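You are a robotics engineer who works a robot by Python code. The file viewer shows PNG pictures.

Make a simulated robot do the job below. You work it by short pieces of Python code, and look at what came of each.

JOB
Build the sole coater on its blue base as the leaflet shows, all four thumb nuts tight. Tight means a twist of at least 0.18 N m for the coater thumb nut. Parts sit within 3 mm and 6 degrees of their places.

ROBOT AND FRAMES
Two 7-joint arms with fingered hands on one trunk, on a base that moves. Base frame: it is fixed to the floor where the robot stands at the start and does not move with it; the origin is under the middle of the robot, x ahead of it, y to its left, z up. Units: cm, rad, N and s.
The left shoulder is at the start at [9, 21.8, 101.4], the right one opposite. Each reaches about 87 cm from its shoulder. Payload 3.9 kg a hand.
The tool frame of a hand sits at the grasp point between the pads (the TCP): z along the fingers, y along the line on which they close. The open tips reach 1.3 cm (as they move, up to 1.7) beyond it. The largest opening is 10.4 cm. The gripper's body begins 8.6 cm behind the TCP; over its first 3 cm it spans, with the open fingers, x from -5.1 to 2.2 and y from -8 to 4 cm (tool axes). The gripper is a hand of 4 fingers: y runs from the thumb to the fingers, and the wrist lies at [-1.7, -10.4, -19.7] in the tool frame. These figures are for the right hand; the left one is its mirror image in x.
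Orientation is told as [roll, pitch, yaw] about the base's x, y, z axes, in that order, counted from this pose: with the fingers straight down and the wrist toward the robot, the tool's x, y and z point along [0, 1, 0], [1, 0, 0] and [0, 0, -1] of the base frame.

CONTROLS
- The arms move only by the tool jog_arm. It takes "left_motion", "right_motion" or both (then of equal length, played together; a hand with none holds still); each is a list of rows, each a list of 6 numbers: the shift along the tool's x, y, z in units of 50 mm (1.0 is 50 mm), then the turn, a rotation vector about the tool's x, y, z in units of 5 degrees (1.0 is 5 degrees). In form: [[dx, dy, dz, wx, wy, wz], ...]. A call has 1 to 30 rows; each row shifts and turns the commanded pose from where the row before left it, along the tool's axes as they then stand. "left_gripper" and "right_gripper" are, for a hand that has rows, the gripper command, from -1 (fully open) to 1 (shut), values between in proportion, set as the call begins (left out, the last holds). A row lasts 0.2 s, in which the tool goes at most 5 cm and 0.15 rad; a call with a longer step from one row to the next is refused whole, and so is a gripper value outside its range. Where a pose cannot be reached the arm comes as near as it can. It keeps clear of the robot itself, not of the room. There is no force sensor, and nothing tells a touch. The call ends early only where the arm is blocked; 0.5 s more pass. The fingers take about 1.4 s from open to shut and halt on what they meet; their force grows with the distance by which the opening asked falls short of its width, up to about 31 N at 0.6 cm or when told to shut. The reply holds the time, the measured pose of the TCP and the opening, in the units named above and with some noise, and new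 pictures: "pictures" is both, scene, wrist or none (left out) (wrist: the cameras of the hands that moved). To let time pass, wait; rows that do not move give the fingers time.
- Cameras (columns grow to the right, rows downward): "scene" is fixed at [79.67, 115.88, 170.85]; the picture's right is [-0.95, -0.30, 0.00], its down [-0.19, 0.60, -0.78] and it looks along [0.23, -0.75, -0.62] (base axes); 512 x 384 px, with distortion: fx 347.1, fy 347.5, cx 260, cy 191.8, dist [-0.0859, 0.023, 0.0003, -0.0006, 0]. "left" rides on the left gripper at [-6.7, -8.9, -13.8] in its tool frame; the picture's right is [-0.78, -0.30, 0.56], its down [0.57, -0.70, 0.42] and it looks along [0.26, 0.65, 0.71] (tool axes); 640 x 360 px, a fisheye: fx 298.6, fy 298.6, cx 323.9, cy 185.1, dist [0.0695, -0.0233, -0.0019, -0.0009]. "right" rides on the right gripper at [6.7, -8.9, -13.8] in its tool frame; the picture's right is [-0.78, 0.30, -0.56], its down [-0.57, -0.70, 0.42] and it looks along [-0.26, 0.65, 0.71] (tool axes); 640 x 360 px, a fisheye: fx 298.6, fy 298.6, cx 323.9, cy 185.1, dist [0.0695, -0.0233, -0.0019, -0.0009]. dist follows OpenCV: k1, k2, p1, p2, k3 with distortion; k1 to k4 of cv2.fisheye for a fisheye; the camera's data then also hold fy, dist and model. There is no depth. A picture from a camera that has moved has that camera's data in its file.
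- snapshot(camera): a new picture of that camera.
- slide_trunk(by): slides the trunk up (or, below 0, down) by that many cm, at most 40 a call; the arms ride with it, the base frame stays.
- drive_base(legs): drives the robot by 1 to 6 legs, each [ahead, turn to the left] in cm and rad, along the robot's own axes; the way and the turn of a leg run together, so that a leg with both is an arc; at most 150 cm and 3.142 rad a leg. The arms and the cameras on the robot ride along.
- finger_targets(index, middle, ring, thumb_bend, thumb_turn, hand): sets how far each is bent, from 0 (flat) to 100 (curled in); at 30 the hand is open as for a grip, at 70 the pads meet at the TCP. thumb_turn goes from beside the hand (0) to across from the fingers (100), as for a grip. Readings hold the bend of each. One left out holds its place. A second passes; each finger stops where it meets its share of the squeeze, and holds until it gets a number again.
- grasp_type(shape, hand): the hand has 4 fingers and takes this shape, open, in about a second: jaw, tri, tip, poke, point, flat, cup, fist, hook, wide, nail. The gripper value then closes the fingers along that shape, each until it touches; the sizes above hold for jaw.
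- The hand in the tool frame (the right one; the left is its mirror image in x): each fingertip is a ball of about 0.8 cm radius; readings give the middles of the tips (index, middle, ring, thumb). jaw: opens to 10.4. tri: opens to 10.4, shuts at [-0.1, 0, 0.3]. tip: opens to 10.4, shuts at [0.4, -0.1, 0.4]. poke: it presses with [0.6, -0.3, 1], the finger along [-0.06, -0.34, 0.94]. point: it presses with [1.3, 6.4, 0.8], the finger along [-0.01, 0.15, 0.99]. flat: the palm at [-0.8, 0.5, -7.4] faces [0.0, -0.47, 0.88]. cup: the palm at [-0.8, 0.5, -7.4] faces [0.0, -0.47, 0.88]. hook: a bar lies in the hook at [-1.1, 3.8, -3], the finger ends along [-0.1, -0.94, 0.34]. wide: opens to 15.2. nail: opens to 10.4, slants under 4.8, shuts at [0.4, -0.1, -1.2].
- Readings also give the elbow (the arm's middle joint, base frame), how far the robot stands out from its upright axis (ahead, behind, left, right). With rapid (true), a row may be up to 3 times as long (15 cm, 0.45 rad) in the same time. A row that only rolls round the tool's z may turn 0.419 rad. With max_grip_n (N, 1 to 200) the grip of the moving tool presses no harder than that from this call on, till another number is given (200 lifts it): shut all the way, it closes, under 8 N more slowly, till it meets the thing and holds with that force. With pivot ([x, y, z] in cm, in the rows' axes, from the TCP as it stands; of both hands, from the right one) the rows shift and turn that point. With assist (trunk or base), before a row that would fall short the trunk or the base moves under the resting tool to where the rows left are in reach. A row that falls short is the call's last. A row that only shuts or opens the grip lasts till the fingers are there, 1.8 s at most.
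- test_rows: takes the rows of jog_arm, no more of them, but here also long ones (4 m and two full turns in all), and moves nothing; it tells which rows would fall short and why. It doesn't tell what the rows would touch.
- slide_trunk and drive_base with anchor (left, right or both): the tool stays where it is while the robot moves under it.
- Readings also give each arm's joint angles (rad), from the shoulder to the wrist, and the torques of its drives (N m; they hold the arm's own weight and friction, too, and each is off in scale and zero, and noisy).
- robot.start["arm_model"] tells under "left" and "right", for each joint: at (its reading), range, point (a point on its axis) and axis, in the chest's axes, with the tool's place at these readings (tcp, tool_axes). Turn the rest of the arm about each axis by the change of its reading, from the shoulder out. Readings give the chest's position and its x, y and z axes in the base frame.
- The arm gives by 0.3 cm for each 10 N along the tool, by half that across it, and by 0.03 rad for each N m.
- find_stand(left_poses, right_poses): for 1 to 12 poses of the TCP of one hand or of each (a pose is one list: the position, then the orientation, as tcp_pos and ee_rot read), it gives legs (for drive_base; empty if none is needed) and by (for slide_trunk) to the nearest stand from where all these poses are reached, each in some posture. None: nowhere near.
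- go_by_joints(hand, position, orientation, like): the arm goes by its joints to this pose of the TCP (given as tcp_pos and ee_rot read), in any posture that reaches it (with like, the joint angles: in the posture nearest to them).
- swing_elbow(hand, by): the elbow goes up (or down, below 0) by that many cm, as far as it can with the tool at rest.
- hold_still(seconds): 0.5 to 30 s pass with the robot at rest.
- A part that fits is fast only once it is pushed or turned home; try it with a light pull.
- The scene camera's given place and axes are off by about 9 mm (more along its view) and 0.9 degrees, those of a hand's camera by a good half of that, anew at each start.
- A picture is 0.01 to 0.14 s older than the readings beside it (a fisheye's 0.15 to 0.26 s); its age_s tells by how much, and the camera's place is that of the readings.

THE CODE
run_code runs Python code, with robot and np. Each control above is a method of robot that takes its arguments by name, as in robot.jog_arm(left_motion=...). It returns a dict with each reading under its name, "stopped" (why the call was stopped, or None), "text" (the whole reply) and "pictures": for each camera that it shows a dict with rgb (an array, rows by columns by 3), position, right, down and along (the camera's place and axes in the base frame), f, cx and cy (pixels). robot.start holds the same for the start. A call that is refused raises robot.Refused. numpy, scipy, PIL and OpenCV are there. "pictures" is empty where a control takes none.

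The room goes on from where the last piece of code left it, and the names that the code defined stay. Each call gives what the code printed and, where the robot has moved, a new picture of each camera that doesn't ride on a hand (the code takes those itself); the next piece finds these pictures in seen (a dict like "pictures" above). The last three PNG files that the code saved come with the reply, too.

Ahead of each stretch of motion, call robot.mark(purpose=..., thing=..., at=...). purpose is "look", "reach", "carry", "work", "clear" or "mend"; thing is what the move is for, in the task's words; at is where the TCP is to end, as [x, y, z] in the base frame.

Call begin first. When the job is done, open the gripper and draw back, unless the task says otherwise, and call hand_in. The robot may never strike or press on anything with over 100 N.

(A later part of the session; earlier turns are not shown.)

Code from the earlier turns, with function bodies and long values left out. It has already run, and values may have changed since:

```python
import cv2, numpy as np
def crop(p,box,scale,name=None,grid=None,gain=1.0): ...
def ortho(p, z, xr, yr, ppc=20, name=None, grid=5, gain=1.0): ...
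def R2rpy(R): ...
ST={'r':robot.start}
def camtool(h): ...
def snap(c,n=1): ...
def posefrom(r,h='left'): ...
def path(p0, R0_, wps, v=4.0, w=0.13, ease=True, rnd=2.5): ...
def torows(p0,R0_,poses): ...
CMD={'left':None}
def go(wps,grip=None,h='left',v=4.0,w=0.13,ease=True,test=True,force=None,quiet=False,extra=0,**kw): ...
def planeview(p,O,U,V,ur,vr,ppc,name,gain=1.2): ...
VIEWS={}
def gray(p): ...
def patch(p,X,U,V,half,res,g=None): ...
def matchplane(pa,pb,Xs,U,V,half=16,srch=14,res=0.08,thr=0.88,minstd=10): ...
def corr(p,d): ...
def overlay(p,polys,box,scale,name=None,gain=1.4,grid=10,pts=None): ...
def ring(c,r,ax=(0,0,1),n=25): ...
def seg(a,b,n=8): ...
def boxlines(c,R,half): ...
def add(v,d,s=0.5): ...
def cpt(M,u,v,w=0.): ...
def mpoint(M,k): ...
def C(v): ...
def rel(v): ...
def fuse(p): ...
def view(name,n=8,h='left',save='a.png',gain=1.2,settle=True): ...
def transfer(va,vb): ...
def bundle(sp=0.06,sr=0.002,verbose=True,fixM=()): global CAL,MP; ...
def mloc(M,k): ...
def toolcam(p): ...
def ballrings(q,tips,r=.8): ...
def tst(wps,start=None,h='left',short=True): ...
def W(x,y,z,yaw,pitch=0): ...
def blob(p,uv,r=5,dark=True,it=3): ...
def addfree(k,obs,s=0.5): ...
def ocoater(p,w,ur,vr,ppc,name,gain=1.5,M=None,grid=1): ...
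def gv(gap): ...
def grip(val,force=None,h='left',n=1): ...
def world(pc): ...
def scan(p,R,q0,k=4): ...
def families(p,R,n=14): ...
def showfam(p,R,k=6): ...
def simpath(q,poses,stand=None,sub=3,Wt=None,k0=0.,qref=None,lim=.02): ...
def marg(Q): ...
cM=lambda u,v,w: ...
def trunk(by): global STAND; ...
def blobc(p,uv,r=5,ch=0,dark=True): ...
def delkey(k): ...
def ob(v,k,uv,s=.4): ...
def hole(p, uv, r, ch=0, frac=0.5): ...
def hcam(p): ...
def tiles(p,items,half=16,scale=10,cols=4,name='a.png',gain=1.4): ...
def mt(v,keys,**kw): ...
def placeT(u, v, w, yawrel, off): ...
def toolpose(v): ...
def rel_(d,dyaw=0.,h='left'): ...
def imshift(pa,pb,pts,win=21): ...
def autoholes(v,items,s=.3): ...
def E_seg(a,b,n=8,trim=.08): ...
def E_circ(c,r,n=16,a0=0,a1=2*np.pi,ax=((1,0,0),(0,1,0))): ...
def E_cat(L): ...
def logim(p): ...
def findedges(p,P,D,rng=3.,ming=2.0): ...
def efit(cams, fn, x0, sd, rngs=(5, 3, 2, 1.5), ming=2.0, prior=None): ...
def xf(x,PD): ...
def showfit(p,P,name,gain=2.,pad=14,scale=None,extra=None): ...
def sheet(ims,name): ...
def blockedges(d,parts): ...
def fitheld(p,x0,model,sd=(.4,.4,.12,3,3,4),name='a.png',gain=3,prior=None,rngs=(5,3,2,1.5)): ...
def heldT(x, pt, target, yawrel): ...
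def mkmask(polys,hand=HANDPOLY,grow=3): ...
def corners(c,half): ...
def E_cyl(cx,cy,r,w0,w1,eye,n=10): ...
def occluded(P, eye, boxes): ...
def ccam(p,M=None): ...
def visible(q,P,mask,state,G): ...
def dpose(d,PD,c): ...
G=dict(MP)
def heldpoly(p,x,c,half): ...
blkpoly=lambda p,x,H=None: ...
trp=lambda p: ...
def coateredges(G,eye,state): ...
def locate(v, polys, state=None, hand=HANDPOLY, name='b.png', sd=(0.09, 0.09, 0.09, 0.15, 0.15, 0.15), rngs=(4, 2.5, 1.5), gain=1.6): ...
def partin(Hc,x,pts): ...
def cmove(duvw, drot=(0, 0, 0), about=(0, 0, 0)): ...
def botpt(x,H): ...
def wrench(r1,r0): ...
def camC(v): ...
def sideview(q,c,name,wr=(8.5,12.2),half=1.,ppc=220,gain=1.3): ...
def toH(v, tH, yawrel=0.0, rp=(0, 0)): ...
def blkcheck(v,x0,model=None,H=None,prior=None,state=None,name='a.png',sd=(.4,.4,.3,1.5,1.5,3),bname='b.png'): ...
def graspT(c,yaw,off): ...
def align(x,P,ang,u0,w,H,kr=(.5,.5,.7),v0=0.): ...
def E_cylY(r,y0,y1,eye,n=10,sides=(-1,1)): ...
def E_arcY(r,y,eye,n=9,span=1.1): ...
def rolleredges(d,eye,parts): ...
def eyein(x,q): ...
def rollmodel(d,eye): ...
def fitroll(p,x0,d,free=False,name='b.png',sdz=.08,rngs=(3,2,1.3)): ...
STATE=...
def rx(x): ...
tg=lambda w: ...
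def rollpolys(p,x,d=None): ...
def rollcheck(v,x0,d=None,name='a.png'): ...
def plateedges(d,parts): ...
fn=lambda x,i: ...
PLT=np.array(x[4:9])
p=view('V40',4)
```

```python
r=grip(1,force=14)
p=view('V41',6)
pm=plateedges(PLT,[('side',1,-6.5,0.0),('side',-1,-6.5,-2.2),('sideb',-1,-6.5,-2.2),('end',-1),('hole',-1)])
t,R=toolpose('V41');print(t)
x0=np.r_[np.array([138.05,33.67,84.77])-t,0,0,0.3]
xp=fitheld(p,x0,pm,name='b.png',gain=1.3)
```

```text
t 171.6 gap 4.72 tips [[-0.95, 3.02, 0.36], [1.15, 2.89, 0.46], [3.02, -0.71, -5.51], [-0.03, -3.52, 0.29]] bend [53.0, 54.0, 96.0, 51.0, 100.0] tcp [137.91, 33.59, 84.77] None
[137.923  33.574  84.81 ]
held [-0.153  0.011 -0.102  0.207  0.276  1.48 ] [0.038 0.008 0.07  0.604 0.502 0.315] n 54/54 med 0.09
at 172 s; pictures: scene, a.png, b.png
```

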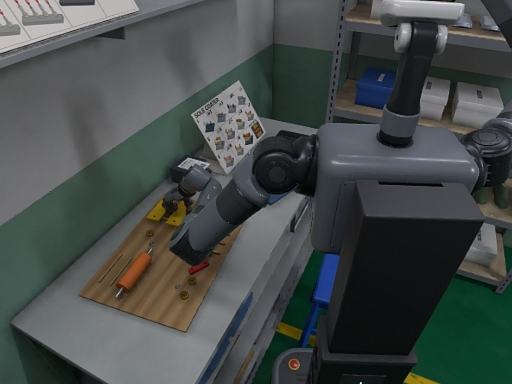

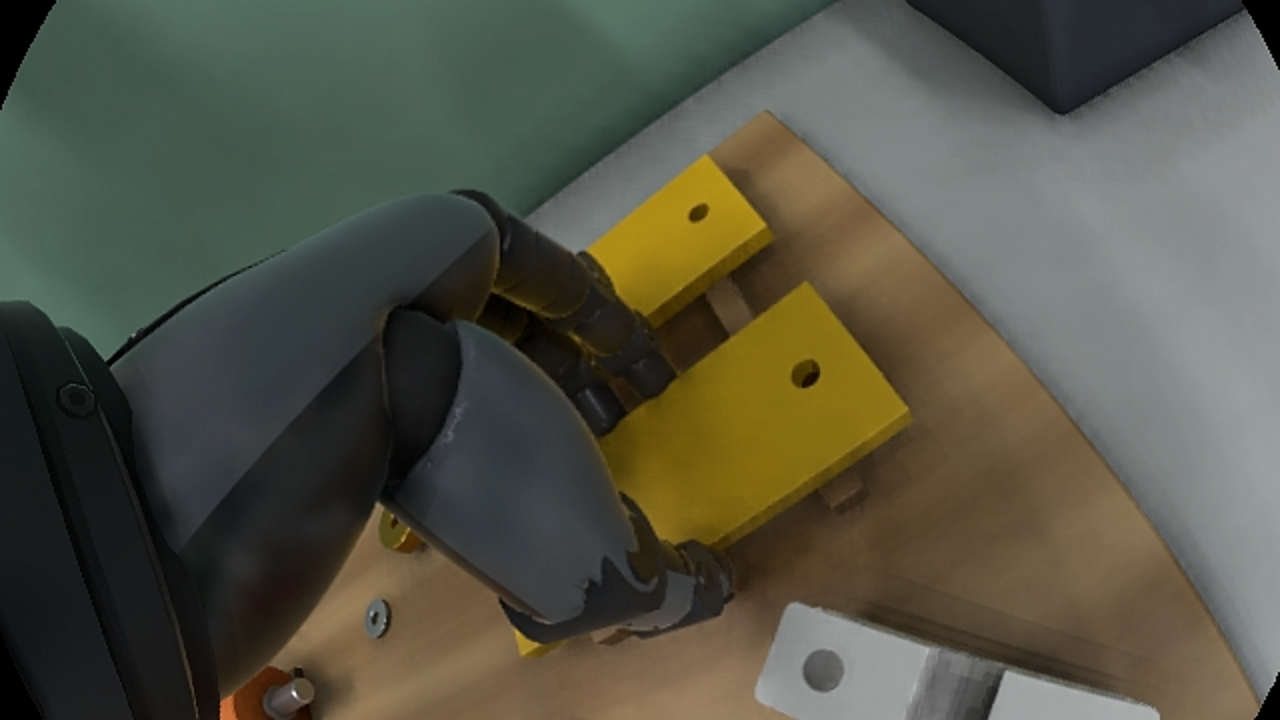

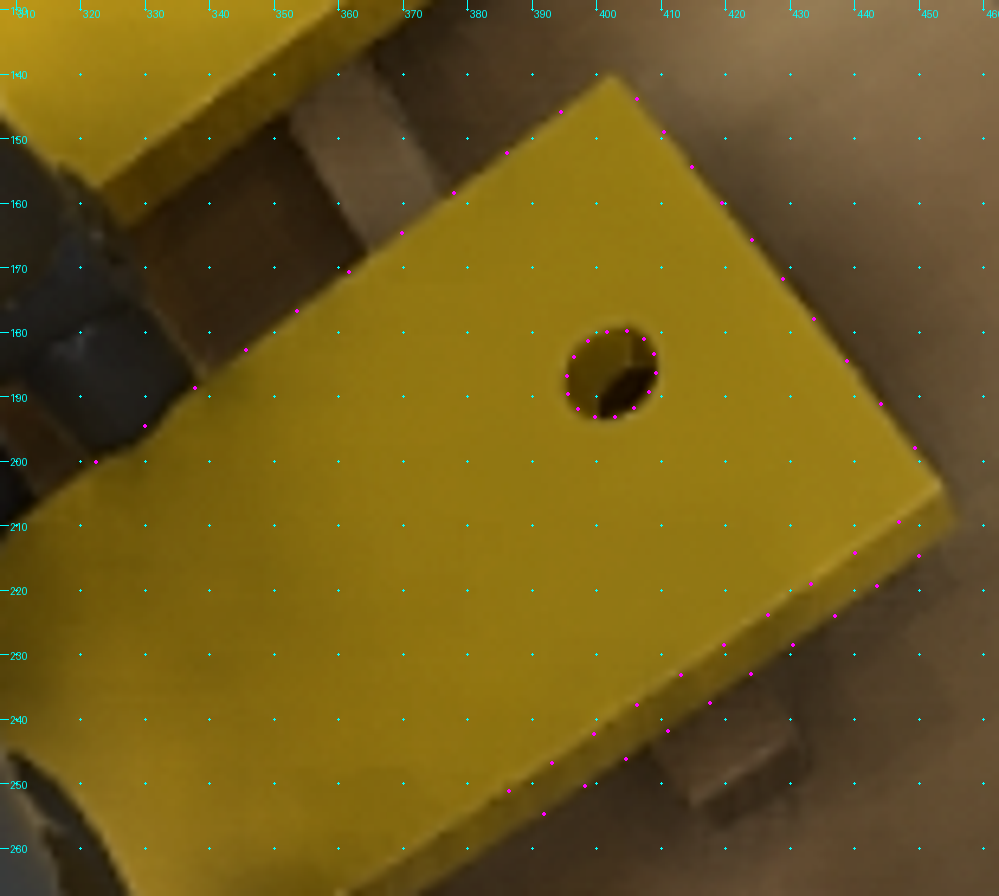

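```python
def platemodel(d):
    Wd,L_,Hh,hy,hr=d
    return E_cat([plateedges(d,[('side',1,-6.5,-2.0),('side',-1,-6.5,-2.2),('sideb',-1,-6.5,-2.2),('end',-1),('hole',-1)]),E_seg((-Wd,5.9,-Hh),(-Wd,L_,-Hh),3),E_seg((-Wd,L_,0),(-Wd+.7,L_,0),3)])
pm=platemodel(PLT)
xp=fitheld(VIEWS['V41'],xp,pm,name='b.png',gain=1.3)
T=heldT(xp,(0,0,-PLT[2]),cM(0,-G['pb'],8.3),-90)
print(T[0],np.degrees(R2rpy(T[1])))
wps=[W(137.9,33.55,89.5,-1),W(131,24,98.5,-50),W(116,5,99.3,-105),(T[0]+[0,0,5.0],T[1]),T]
print(tst(wps))
q0=np.array(ST['r']['left_joint angles'])
Q=simpath(q0,path(*CMD['left'],wps,4,.13))
print(type(Q), marg(Q if not isinstance(Q,tuple) else Q[0]))
```

```text
held [-0.133  0.01  -0.126  0.141  0.025  1.387] [0.019 0.008 0.027 0.422 0.449 0.221] n 60/60 med 0.08
[109.673  -3.048  92.952] [  -0.14    -0.028 -119.156]
ok
<class 'tuple'> (np.float64(0.5207113288395506), np.int64(4))
at 172 s; pictures: scene, b.png
```

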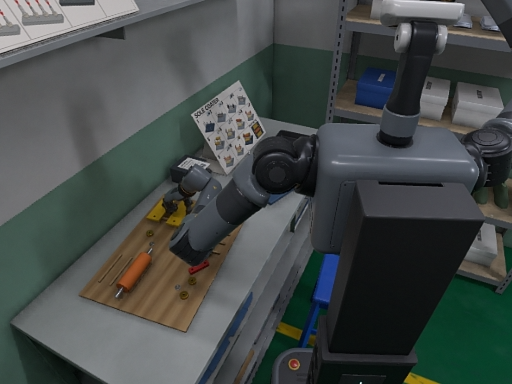

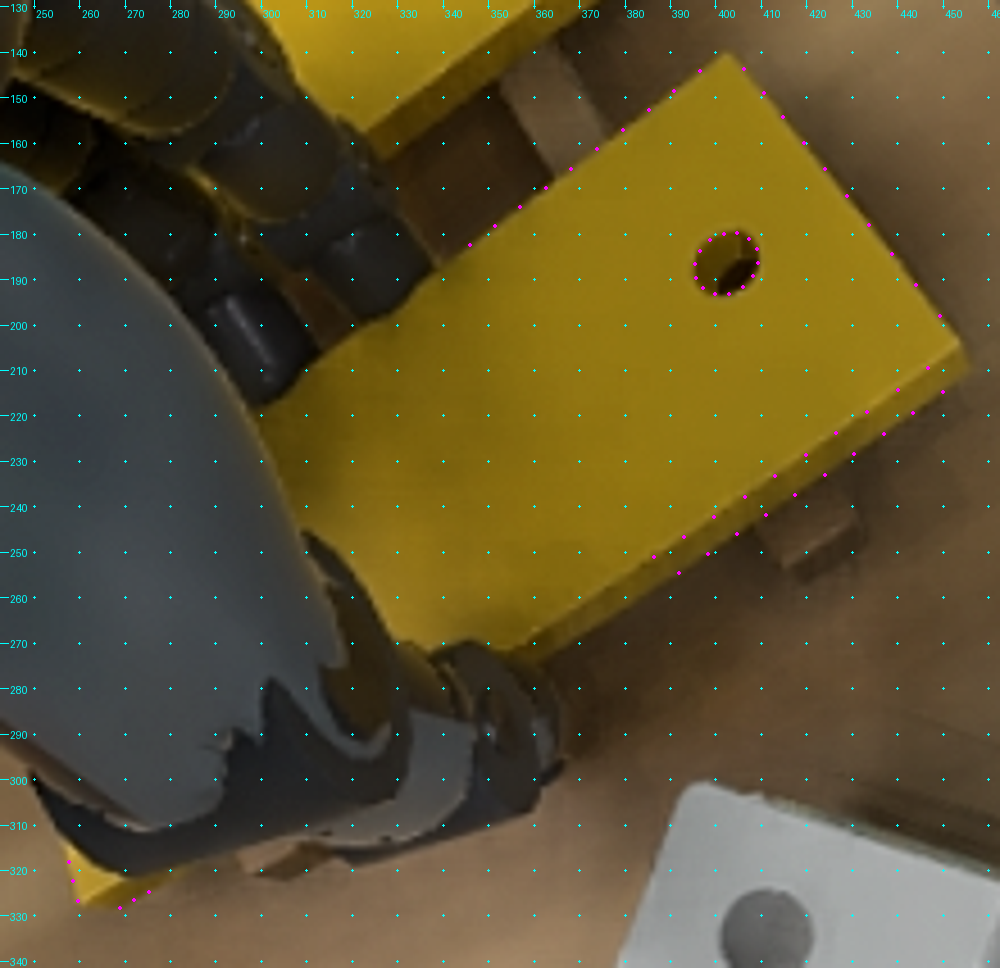

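```python
T=heldT(xp,(0,0,-PLT[2]),cM(0,-G['pb'],7.8),-90)
robot.mark(purpose='carry',thing='first yellow plate',at=list(np.round(T[0]-[0,0,2.3],1)))
wps=[W(137.9,33.55,89.5,-1),W(131,24,98.5,-50),W(116,5,99.3,-105),(T[0]+[0,0,5.5],T[1]),T]
r=go(wps,v=4)
STATE['boxes'].append(((0,0,3.8),(6.5,2.2,2.2)));STATE['boxes'].append(((0,0,3.8),(9.95,.9,.9)))
def platecheck(v,x0,name='a.png'):
    p=VIEWS[v];x=fitheld(p,x0,pm,name=name,gain=1.3,sd=(.3,.3,.2,2,2,2))
    Hc=locate(v,[heldpoly(p,x,(0,0,-PLT[2]/2),(PLT[0],PLT[1],PLT[2]/2))])
    P,ang=partin(Hc,x,[(0,-PLT[3],-PLT[2]),(0,PLT[3],-PLT[2])]);print('holes',P,'ang',ang,'hand',Hc[0]);return x,P,ang
p=view('V42',8,save='c.png')
xp,P,ang=platecheck('V42',xp)
```

```text
t 176.8 rows 21 tcp [109.42, -2.74, 92.37] [  -0.1    0.1 -119.5] err [-0.25  0.31 -0.08] gap 4.43 q [0.747, 0.641, -0.623, 1.168, 1.183, -0.963, -0.445] elbow [113.13, 40.47, 115.83]
held [-0.116  0.048 -0.241 -1.2   -0.409  1.569] [0.021 0.009 0.031 0.438 0.448 0.236] n 60/60 med 0.17
base shift [-0.026 -0.093 -0.062 -0.078  0.063 -0.034] sd [0.011 0.015 0.05  0.11  0.085 0.096] n 61/61 med 0.13
holes [[-5.305 -6.332  7.773]
 [ 4.674 -6.339  7.556]] ang [ -1.248  -0.292 -90.031] hand [-0.351 -6.447  8.648]
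at 177 s; pictures: scene, c.png, a.png, b.png
```

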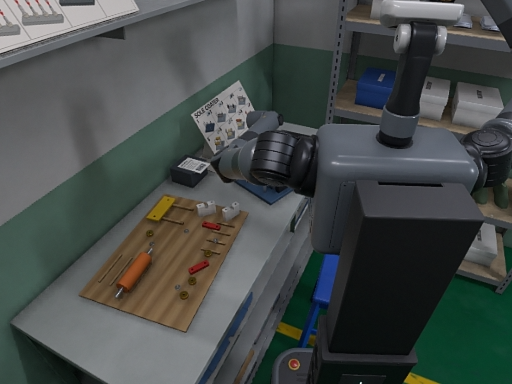

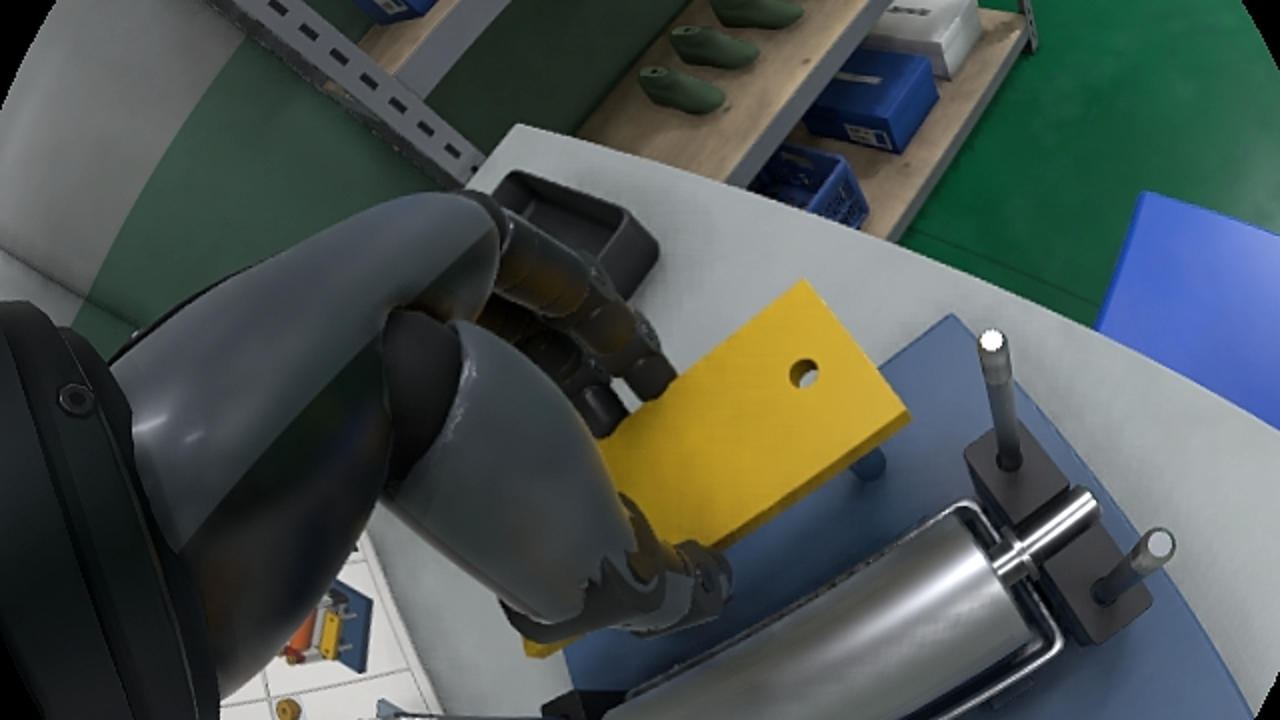

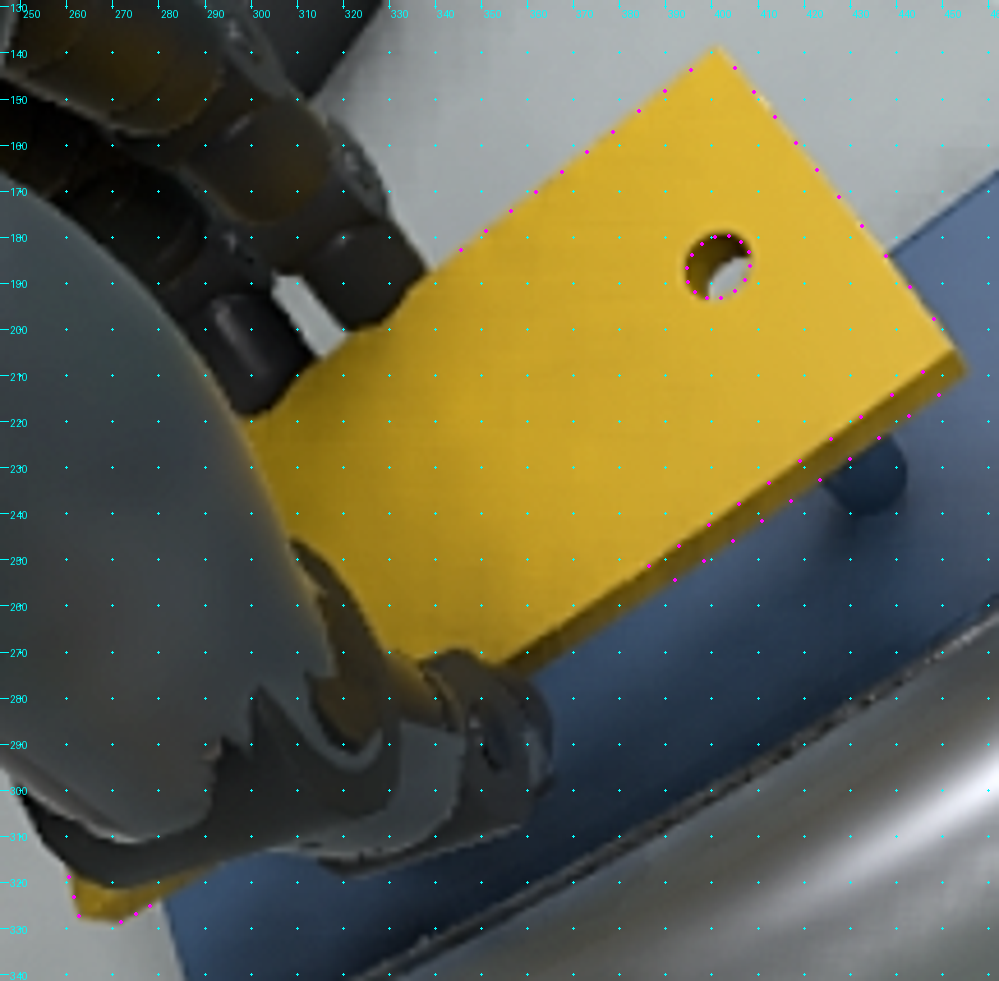

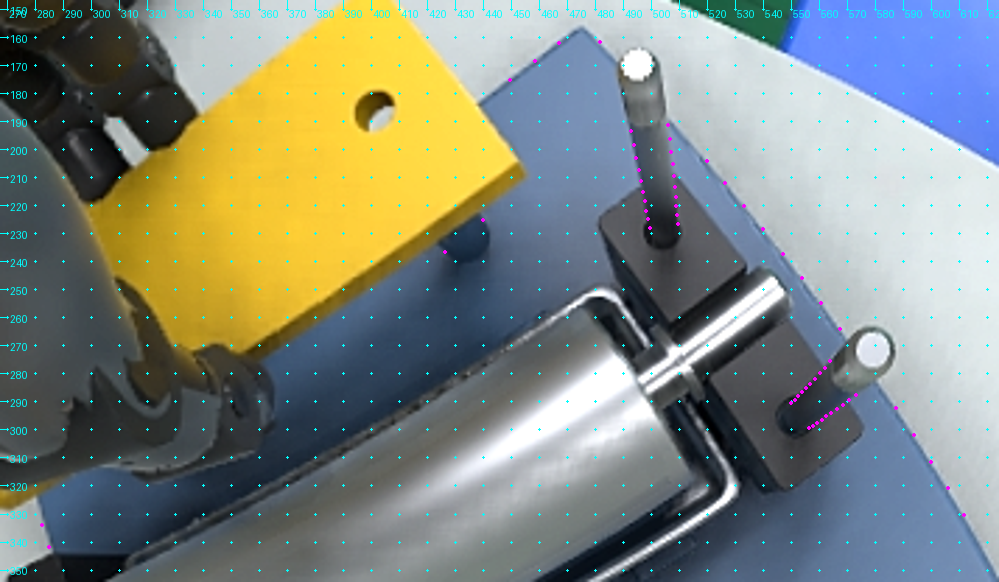

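```python
print(ST['r']['left_fingertips'],ST['r']['left_bend'])
def plalign(x,P,ang,v0,w,k=.7):
    c=P.mean(0);b=botpt(x,PLT[2]);d=P[1]-P[0]
    # tilt along u -> turn about v ; tilt about u from the part's pitch ; yaw from the hole line
    return cmove((-c[0],v0-c[1],w-c[2]),(-ang[1]*k*.5,np.degrees(np.arctan2(d[2],d[0]))*k,-np.degrees(np.arctan2(d[1],d[0]))*k),b)
T=plalign(xp,P,ang,-G['pb'],6.85)
r=go([T],v=.5)
p=view('V43',8,save=None)
xp,P,ang=platecheck('V43',xp)
```

```text
[[-0.98, 2.97, 0.4], [1.15, 2.89, 0.46], [2.94, -0.44, -6.48], [0.04, -3.37, 0.32]] [53.0, 53.0, 100.0, 53.0, 100.0]
t 178.5 rows 3 tcp [109.51, -3.06, 91.61] [   0.5    0.2 -119.4] err [-0.32  0.34 -0.03] gap 4.51 q [0.756, 0.62, -0.634, 1.129, 1.175, -0.942, -0.464] elbow [112.7, 40.09, 116.02]
held [-0.166  0.044 -0.209 -0.532 -0.413  1.521] [0.021 0.008 0.03  0.46  0.477 0.243] n 60/60 med 0.17
base shift [-0.09  -0.017 -0.036 -0.108  0.101 -0.007] sd [0.011 0.016 0.041 0.101 0.075 0.101] n 60/60 med 0.12
holes [[-4.952 -6.701  6.859]
 [ 5.03  -6.714  6.877]] ang [  0.107  -0.208 -90.077] hand [-0.013 -6.87   7.818]
at 179 s; pictures: scene, a.png, b.png
```

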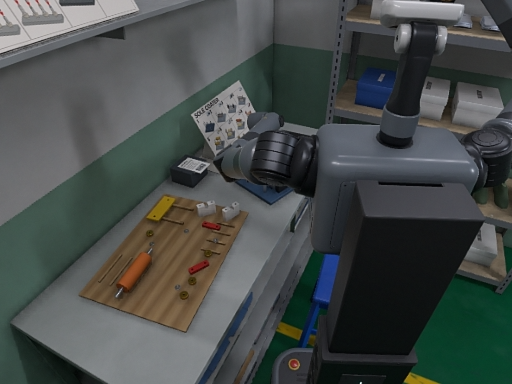

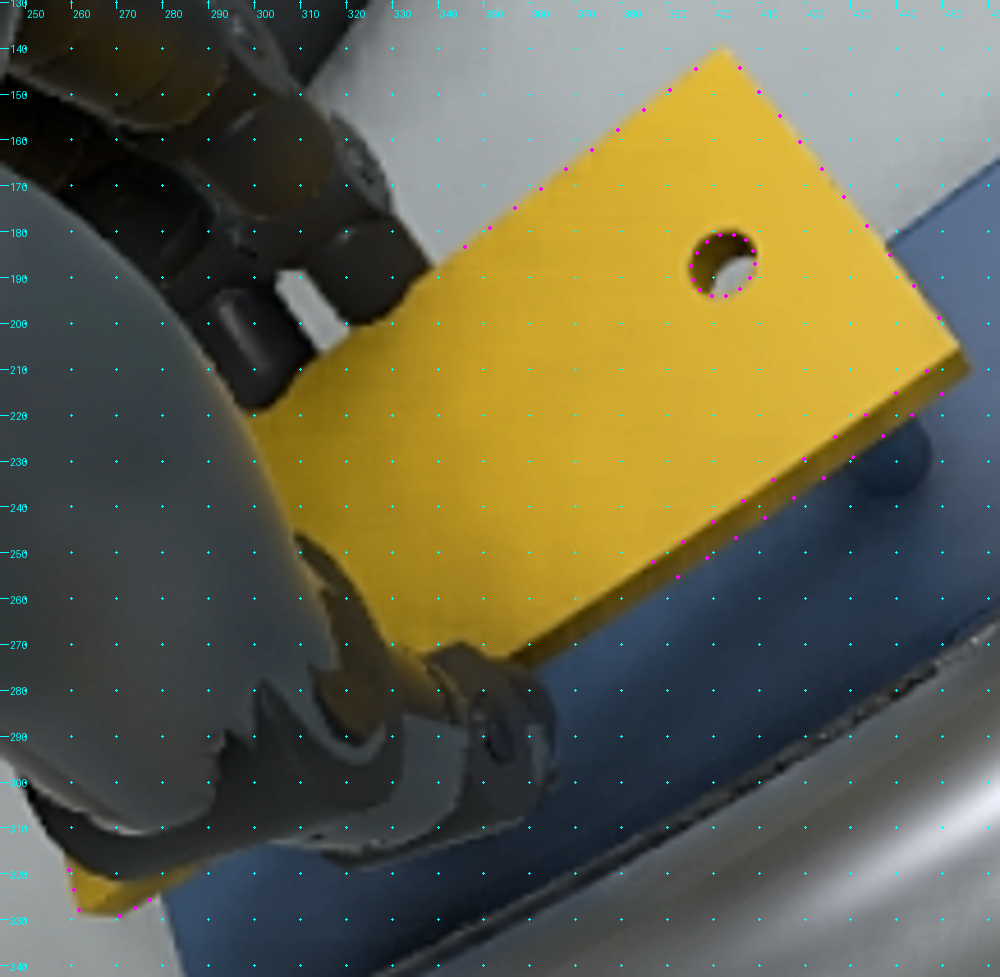

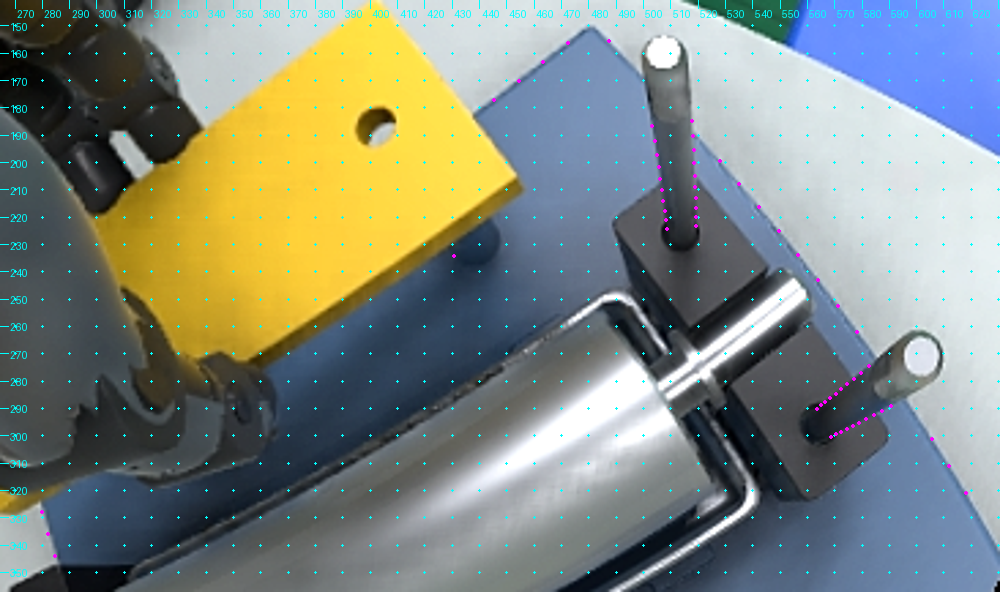

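```python
r0=ST['r']
T1=cmove((-.03,.11,-.1));T2=cmove((-.03,.11,-.85))
r=go([T1,T2],v=.25)
p=view('V44',8,save=None)
xp,P,ang=platecheck('V44',xp);print(wrench(ST['r'],r0))
```

```text
t 180.3 rows 5 tcp [109.64, -3.11, 90.4] [   0.5    0.2 -119.4] err [-0.21  0.18 -0.39] gap 4.51 q [0.752, 0.607, -0.637, 1.103, 1.176, -0.925, -0.483] elbow [112.31, 39.69, 115.73]
held [-0.173  0.039 -0.186 -0.662 -0.369  1.518] [0.022 0.008 0.031 0.453 0.475 0.251] n 60/60 med 0.18
base shift [-0.011 -0.072 -0.101 -0.008 -0.006 -0.021] sd [0.011 0.016 0.046 0.101 0.087 0.103] n 58/58 med 0.10
holes [[-4.955 -6.584  5.889]
 [ 5.026 -6.591  5.872]] ang [ -0.1    -0.248 -90.04 ] hand [-0.009 -6.757  6.808]
[ 0.265  0.595 -0.046]
at 181 s; pictures: scene, a.png, b.png
```

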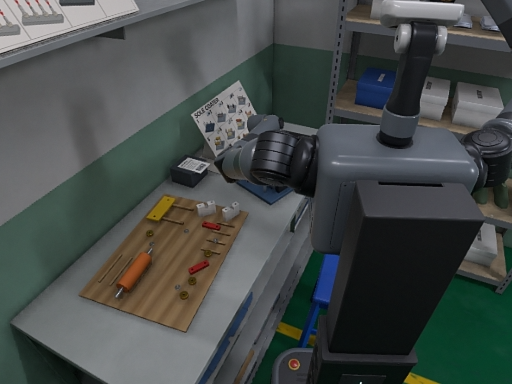

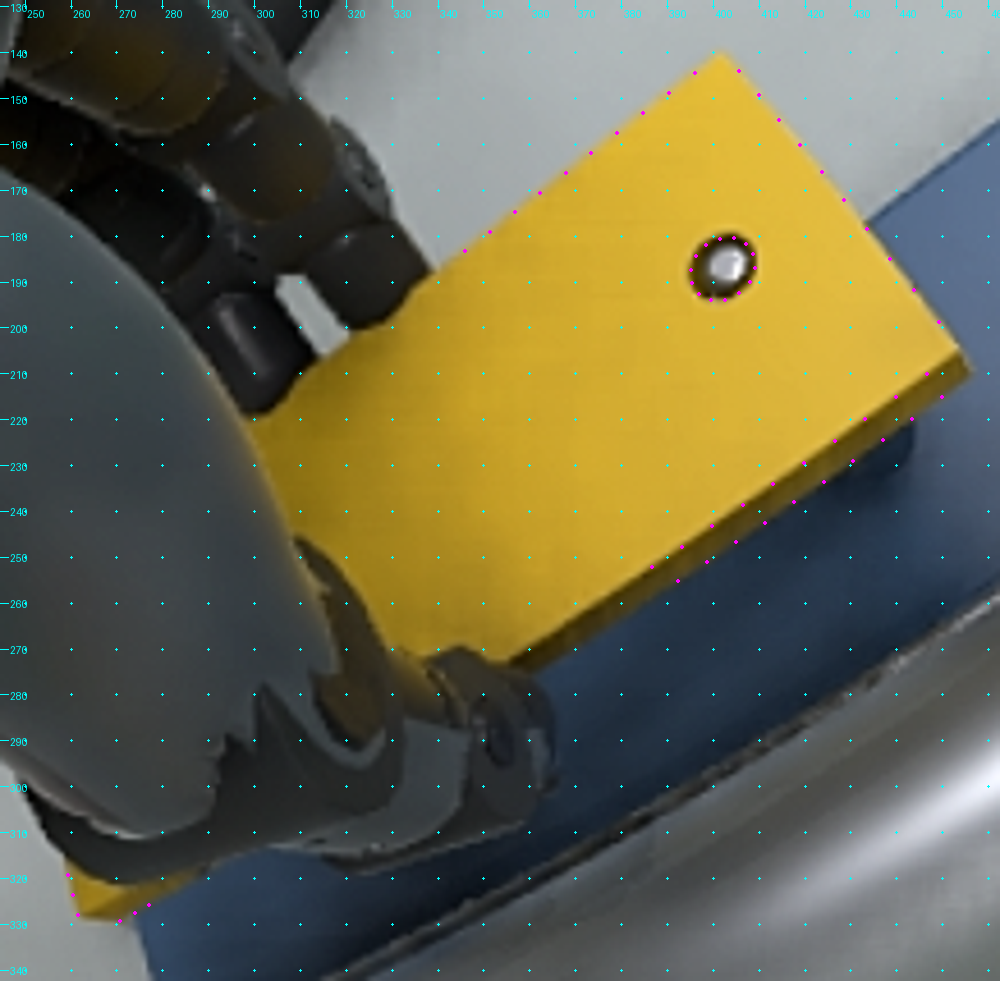

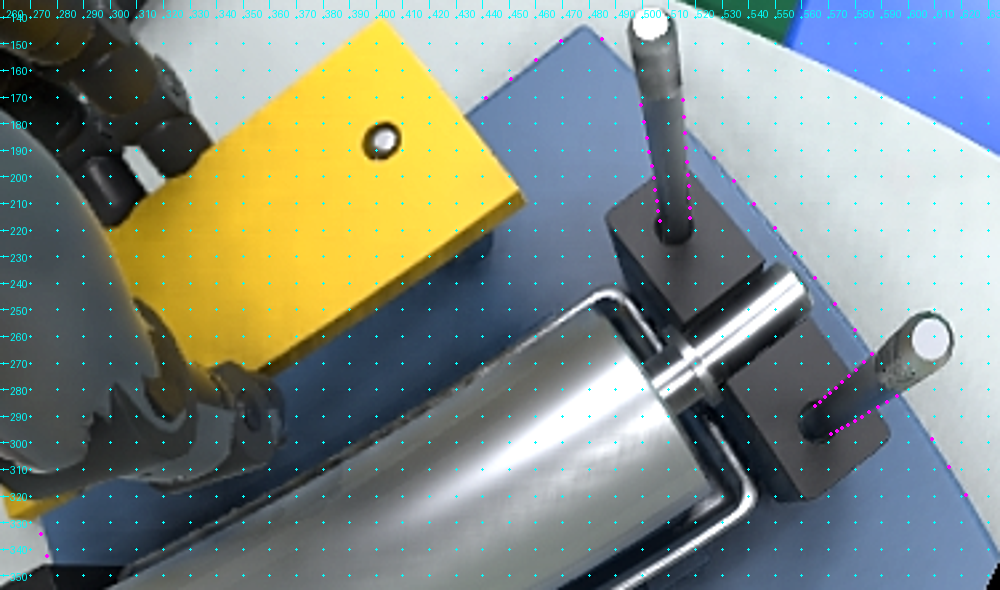

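```python
r0=ST['r']
r=go([cmove((-.02,0,-.5))],v=.25)
print(wrench(ST['r'],r0))
robot.mark(purpose='clear',thing='first yellow plate',at=[109.7,-3.1,99])
r=grip(gv(6.6))
p=view('V45',6,save='c.png')
xq,P,ang=platecheck('V45',xp)
```

```text
t 182.0 rows 4 tcp [109.56, -3.13, 90.25] [   0.5    0.2 -119.4] err [-0.27  0.15 -0.04] gap 4.48 q [0.75, 0.602, -0.637, 1.094, 1.176, -0.92, -0.489] elbow [112.2, 39.72, 115.33]
[-0.176 -0.93  -1.97 ]
t 183.4 gap 6.69 tips [[-1.12, 4.12, 0.4], [1.07, 4.14, 0.46], [2.96, -0.73, -5.43], [0.13, -4.18, 0.34]] bend [45.0, 45.0, 95.0, 44.0, 100.0] tcp [109.59, -3.12, 90.2] None
held [-0.167  0.03  -0.152 -0.634 -0.352  1.611] [0.021 0.009 0.031 0.487 0.483 0.261] n 60/60 med 0.18
base shift [-0.006 -0.108 -0.008 -0.096  0.074 -0.024] sd [0.011 0.017 0.041 0.097 0.078 0.107] n 57/57 med 0.11
holes [[-5.019 -6.579  5.572]
 [ 4.962 -6.578  5.577]] ang [  0.026  -0.16  -89.999] hand [-0.066 -6.743  6.468]
at 184 s; pictures: scene, c.png, a.png, b.png
```

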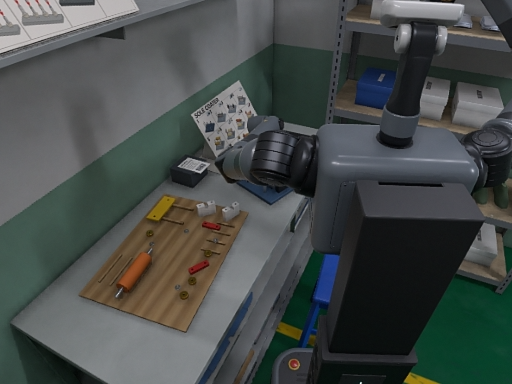

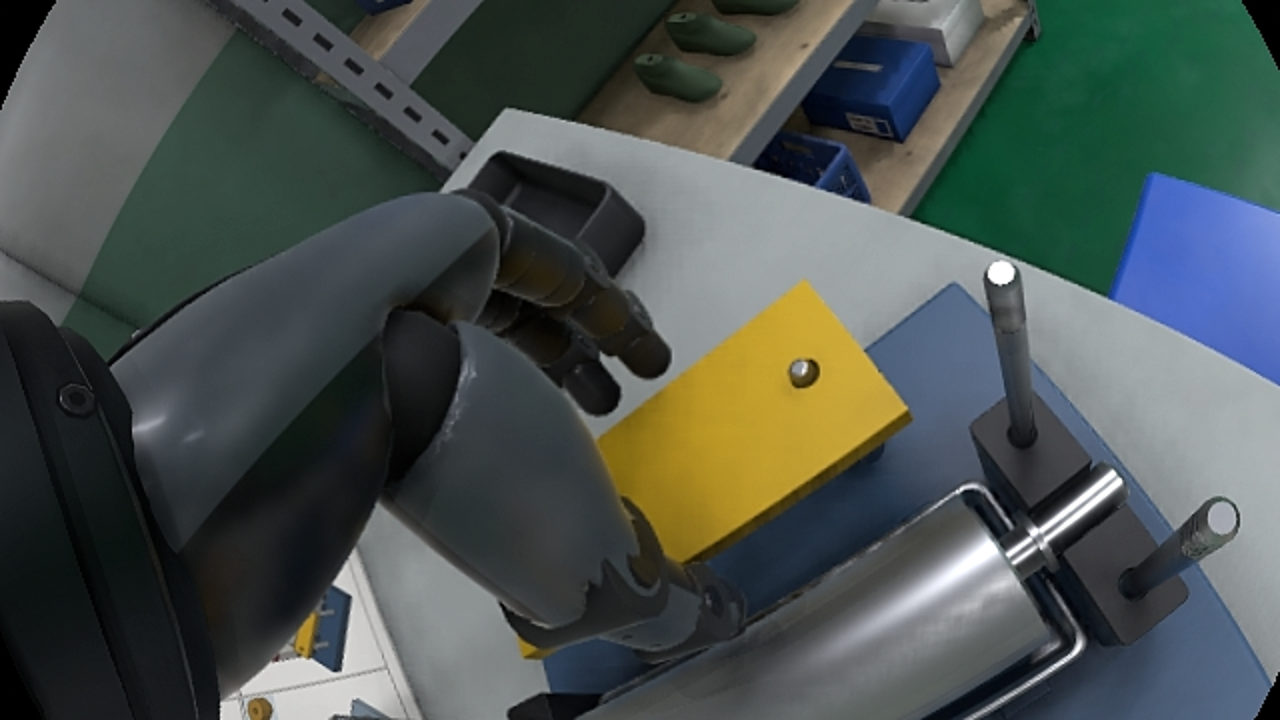

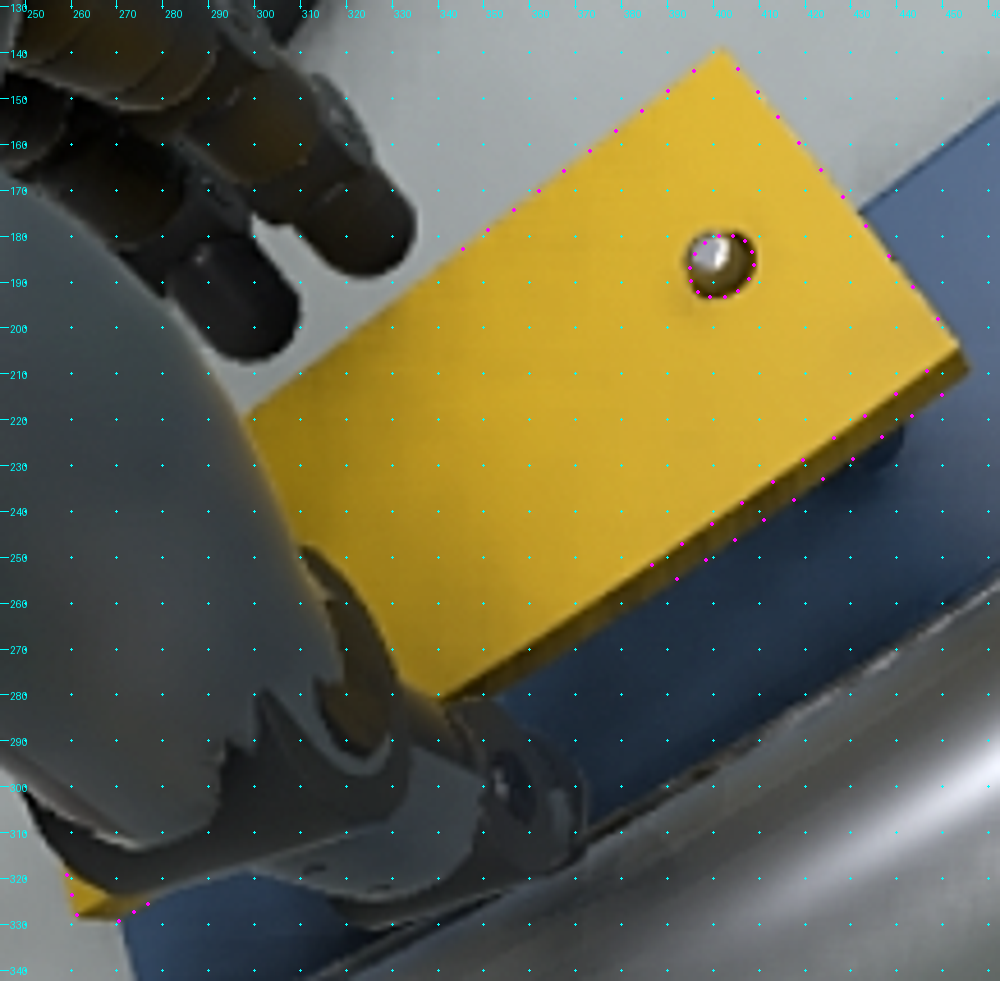

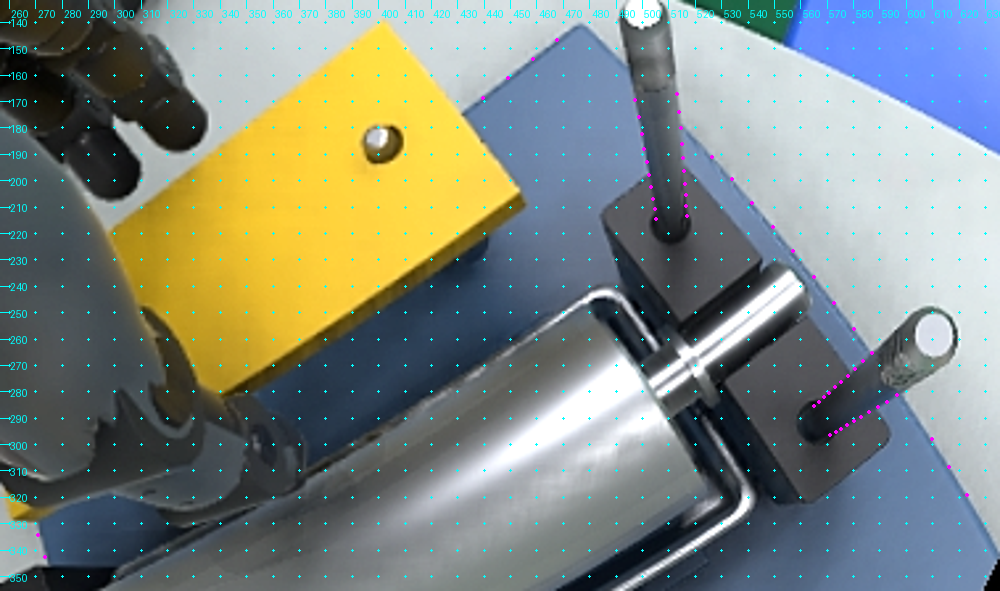

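```python
STATE[('plate',-1)]=True;STATE['boxes'].append(((0,-G['pb'],5.9),(6.65,2.65,.5)))
def plateextra(b):
    W_,L_=PLT[0],PLT[1];return None
wps=[rel_((0,0,8.6)),W(116,5,99.3,-105),W(133,24,98.5,-48),W(145.85,33.42,90.5,-0.5),W(145.85,33.42,88,-0.5)]
print(tst(wps+[W(145.85,33.42,84.97,-0.5)]))
robot.mark(purpose='reach',thing='second yellow plate',at=[145.95,33.46,84.85])
r=go(wps,v=4)
p=view('V46',6)
q=C('V46')
x,s_,info=efit([q],lambda x,i:xf(np.r_[x[:3],0,0,x[3]],plateedges(PLT,[('side',1,-6.5,-2.5),('side',-1,-6.5,-1),('sideb',-1,-6.5,-1),('end',-1),('hole',-1)])),[145.95,33.46,84.77,-.6],[.3,.3,.05,2]);print(x,s_,info,toolpose('V46')[0])
```

```text
ok
t 188.5 rows 21 tcp [145.84, 33.58, 87.86] [-0.1  0.2 -0.8] err [-0.01  0.16 -0.14] gap 6.7 q [-0.122, 0.873, -0.003, 1.461, 0.246, -1.19, 1.377] elbow [116.4, 64.36, 112.18]
[145.997  33.438  84.753  -0.585] [0.022 0.009 0.034 0.228] n 54/54 med 0.13 [145.787  33.557  87.909]
at 189 s; pictures: scene, a.png
```

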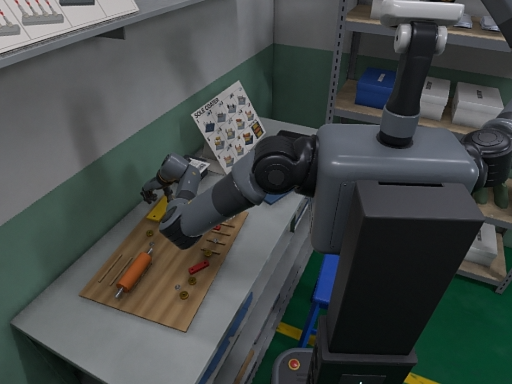

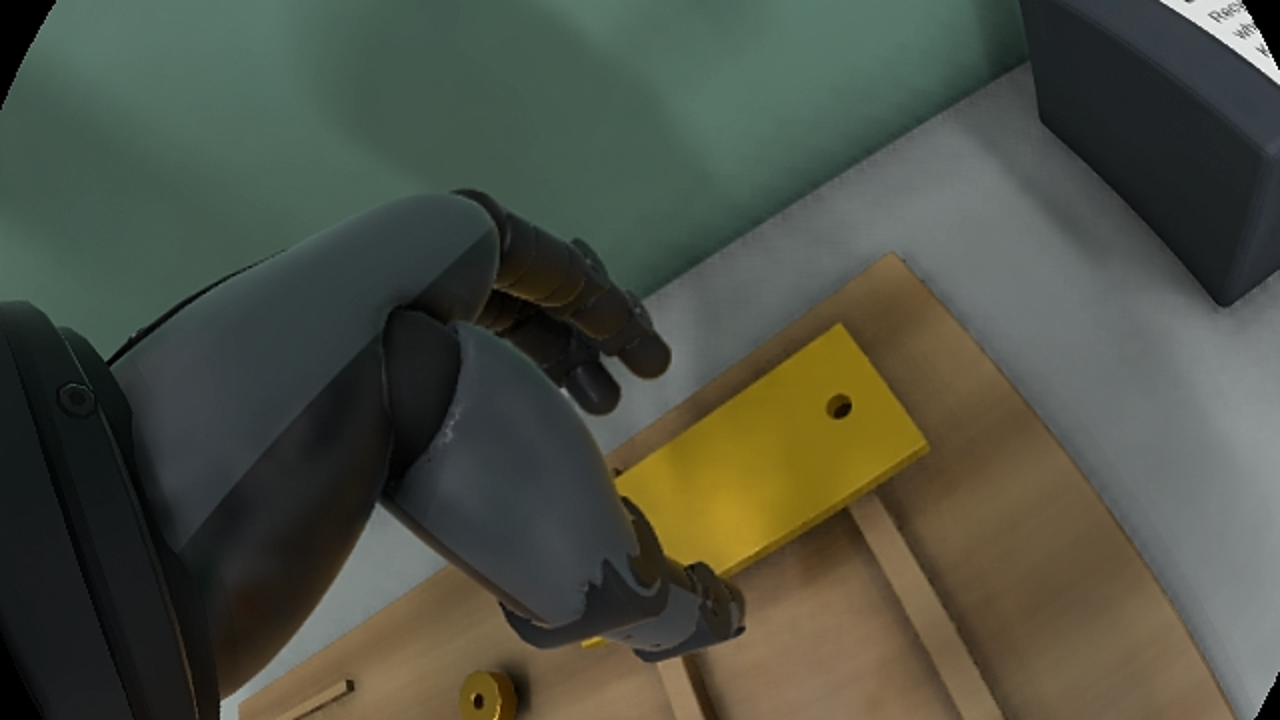

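```python
r=go([W(146.08,33.35,84.99,-0.5)],v=1.4)
r=grip(1,force=14)
p=view('V47',6)
t,R=toolpose('V47');print(t)
xp=fitheld(p,np.r_[np.array([146.0,33.44,84.77])-t-[.1,0,.05],0,0,1],pm,name='b.png',gain=1.3)
T=heldT(xp,(0,0,-PLT[2]),cM(0,G['pb'],7.7),-90)
wps=[W(146,33.35,89.5,-1),W(135,25,96.5,-48),W(120,14,97.5,-108),(T[0]+[0,0,3.5],T[1]),T]
print(T[0],tst(wps))
```

```text
t 190.2 rows 4 tcp [146.2, 33.47, 84.93] [-0.1  0.2 -0.9] err [ 0.12  0.12 -0.06] gap 6.7 q [-0.086, 0.84, -0.045, 1.36, 0.211, -1.114, 1.388] elbow [116.23, 63.39, 111.6]
t 191.5 gap 4.68 tips [[-0.98, 2.99, 0.43], [1.18, 2.99, 0.4], [3.02, -0.72, -5.52], [0.01, -3.43, 0.25]] bend [53.0, 53.0, 96.0, 51.0, 100.0] tcp [146.18, 33.48, 84.91] None
[146.141  33.474  84.904]
held [-0.104 -0.029 -0.182  0.371 -0.273  0.032] [0.02  0.008 0.029 0.453 0.48  0.235] n 60/60 med 0.14
[115.852   8.593  92.406] ok
at 192 s; pictures: scene, a.png, b.png
```

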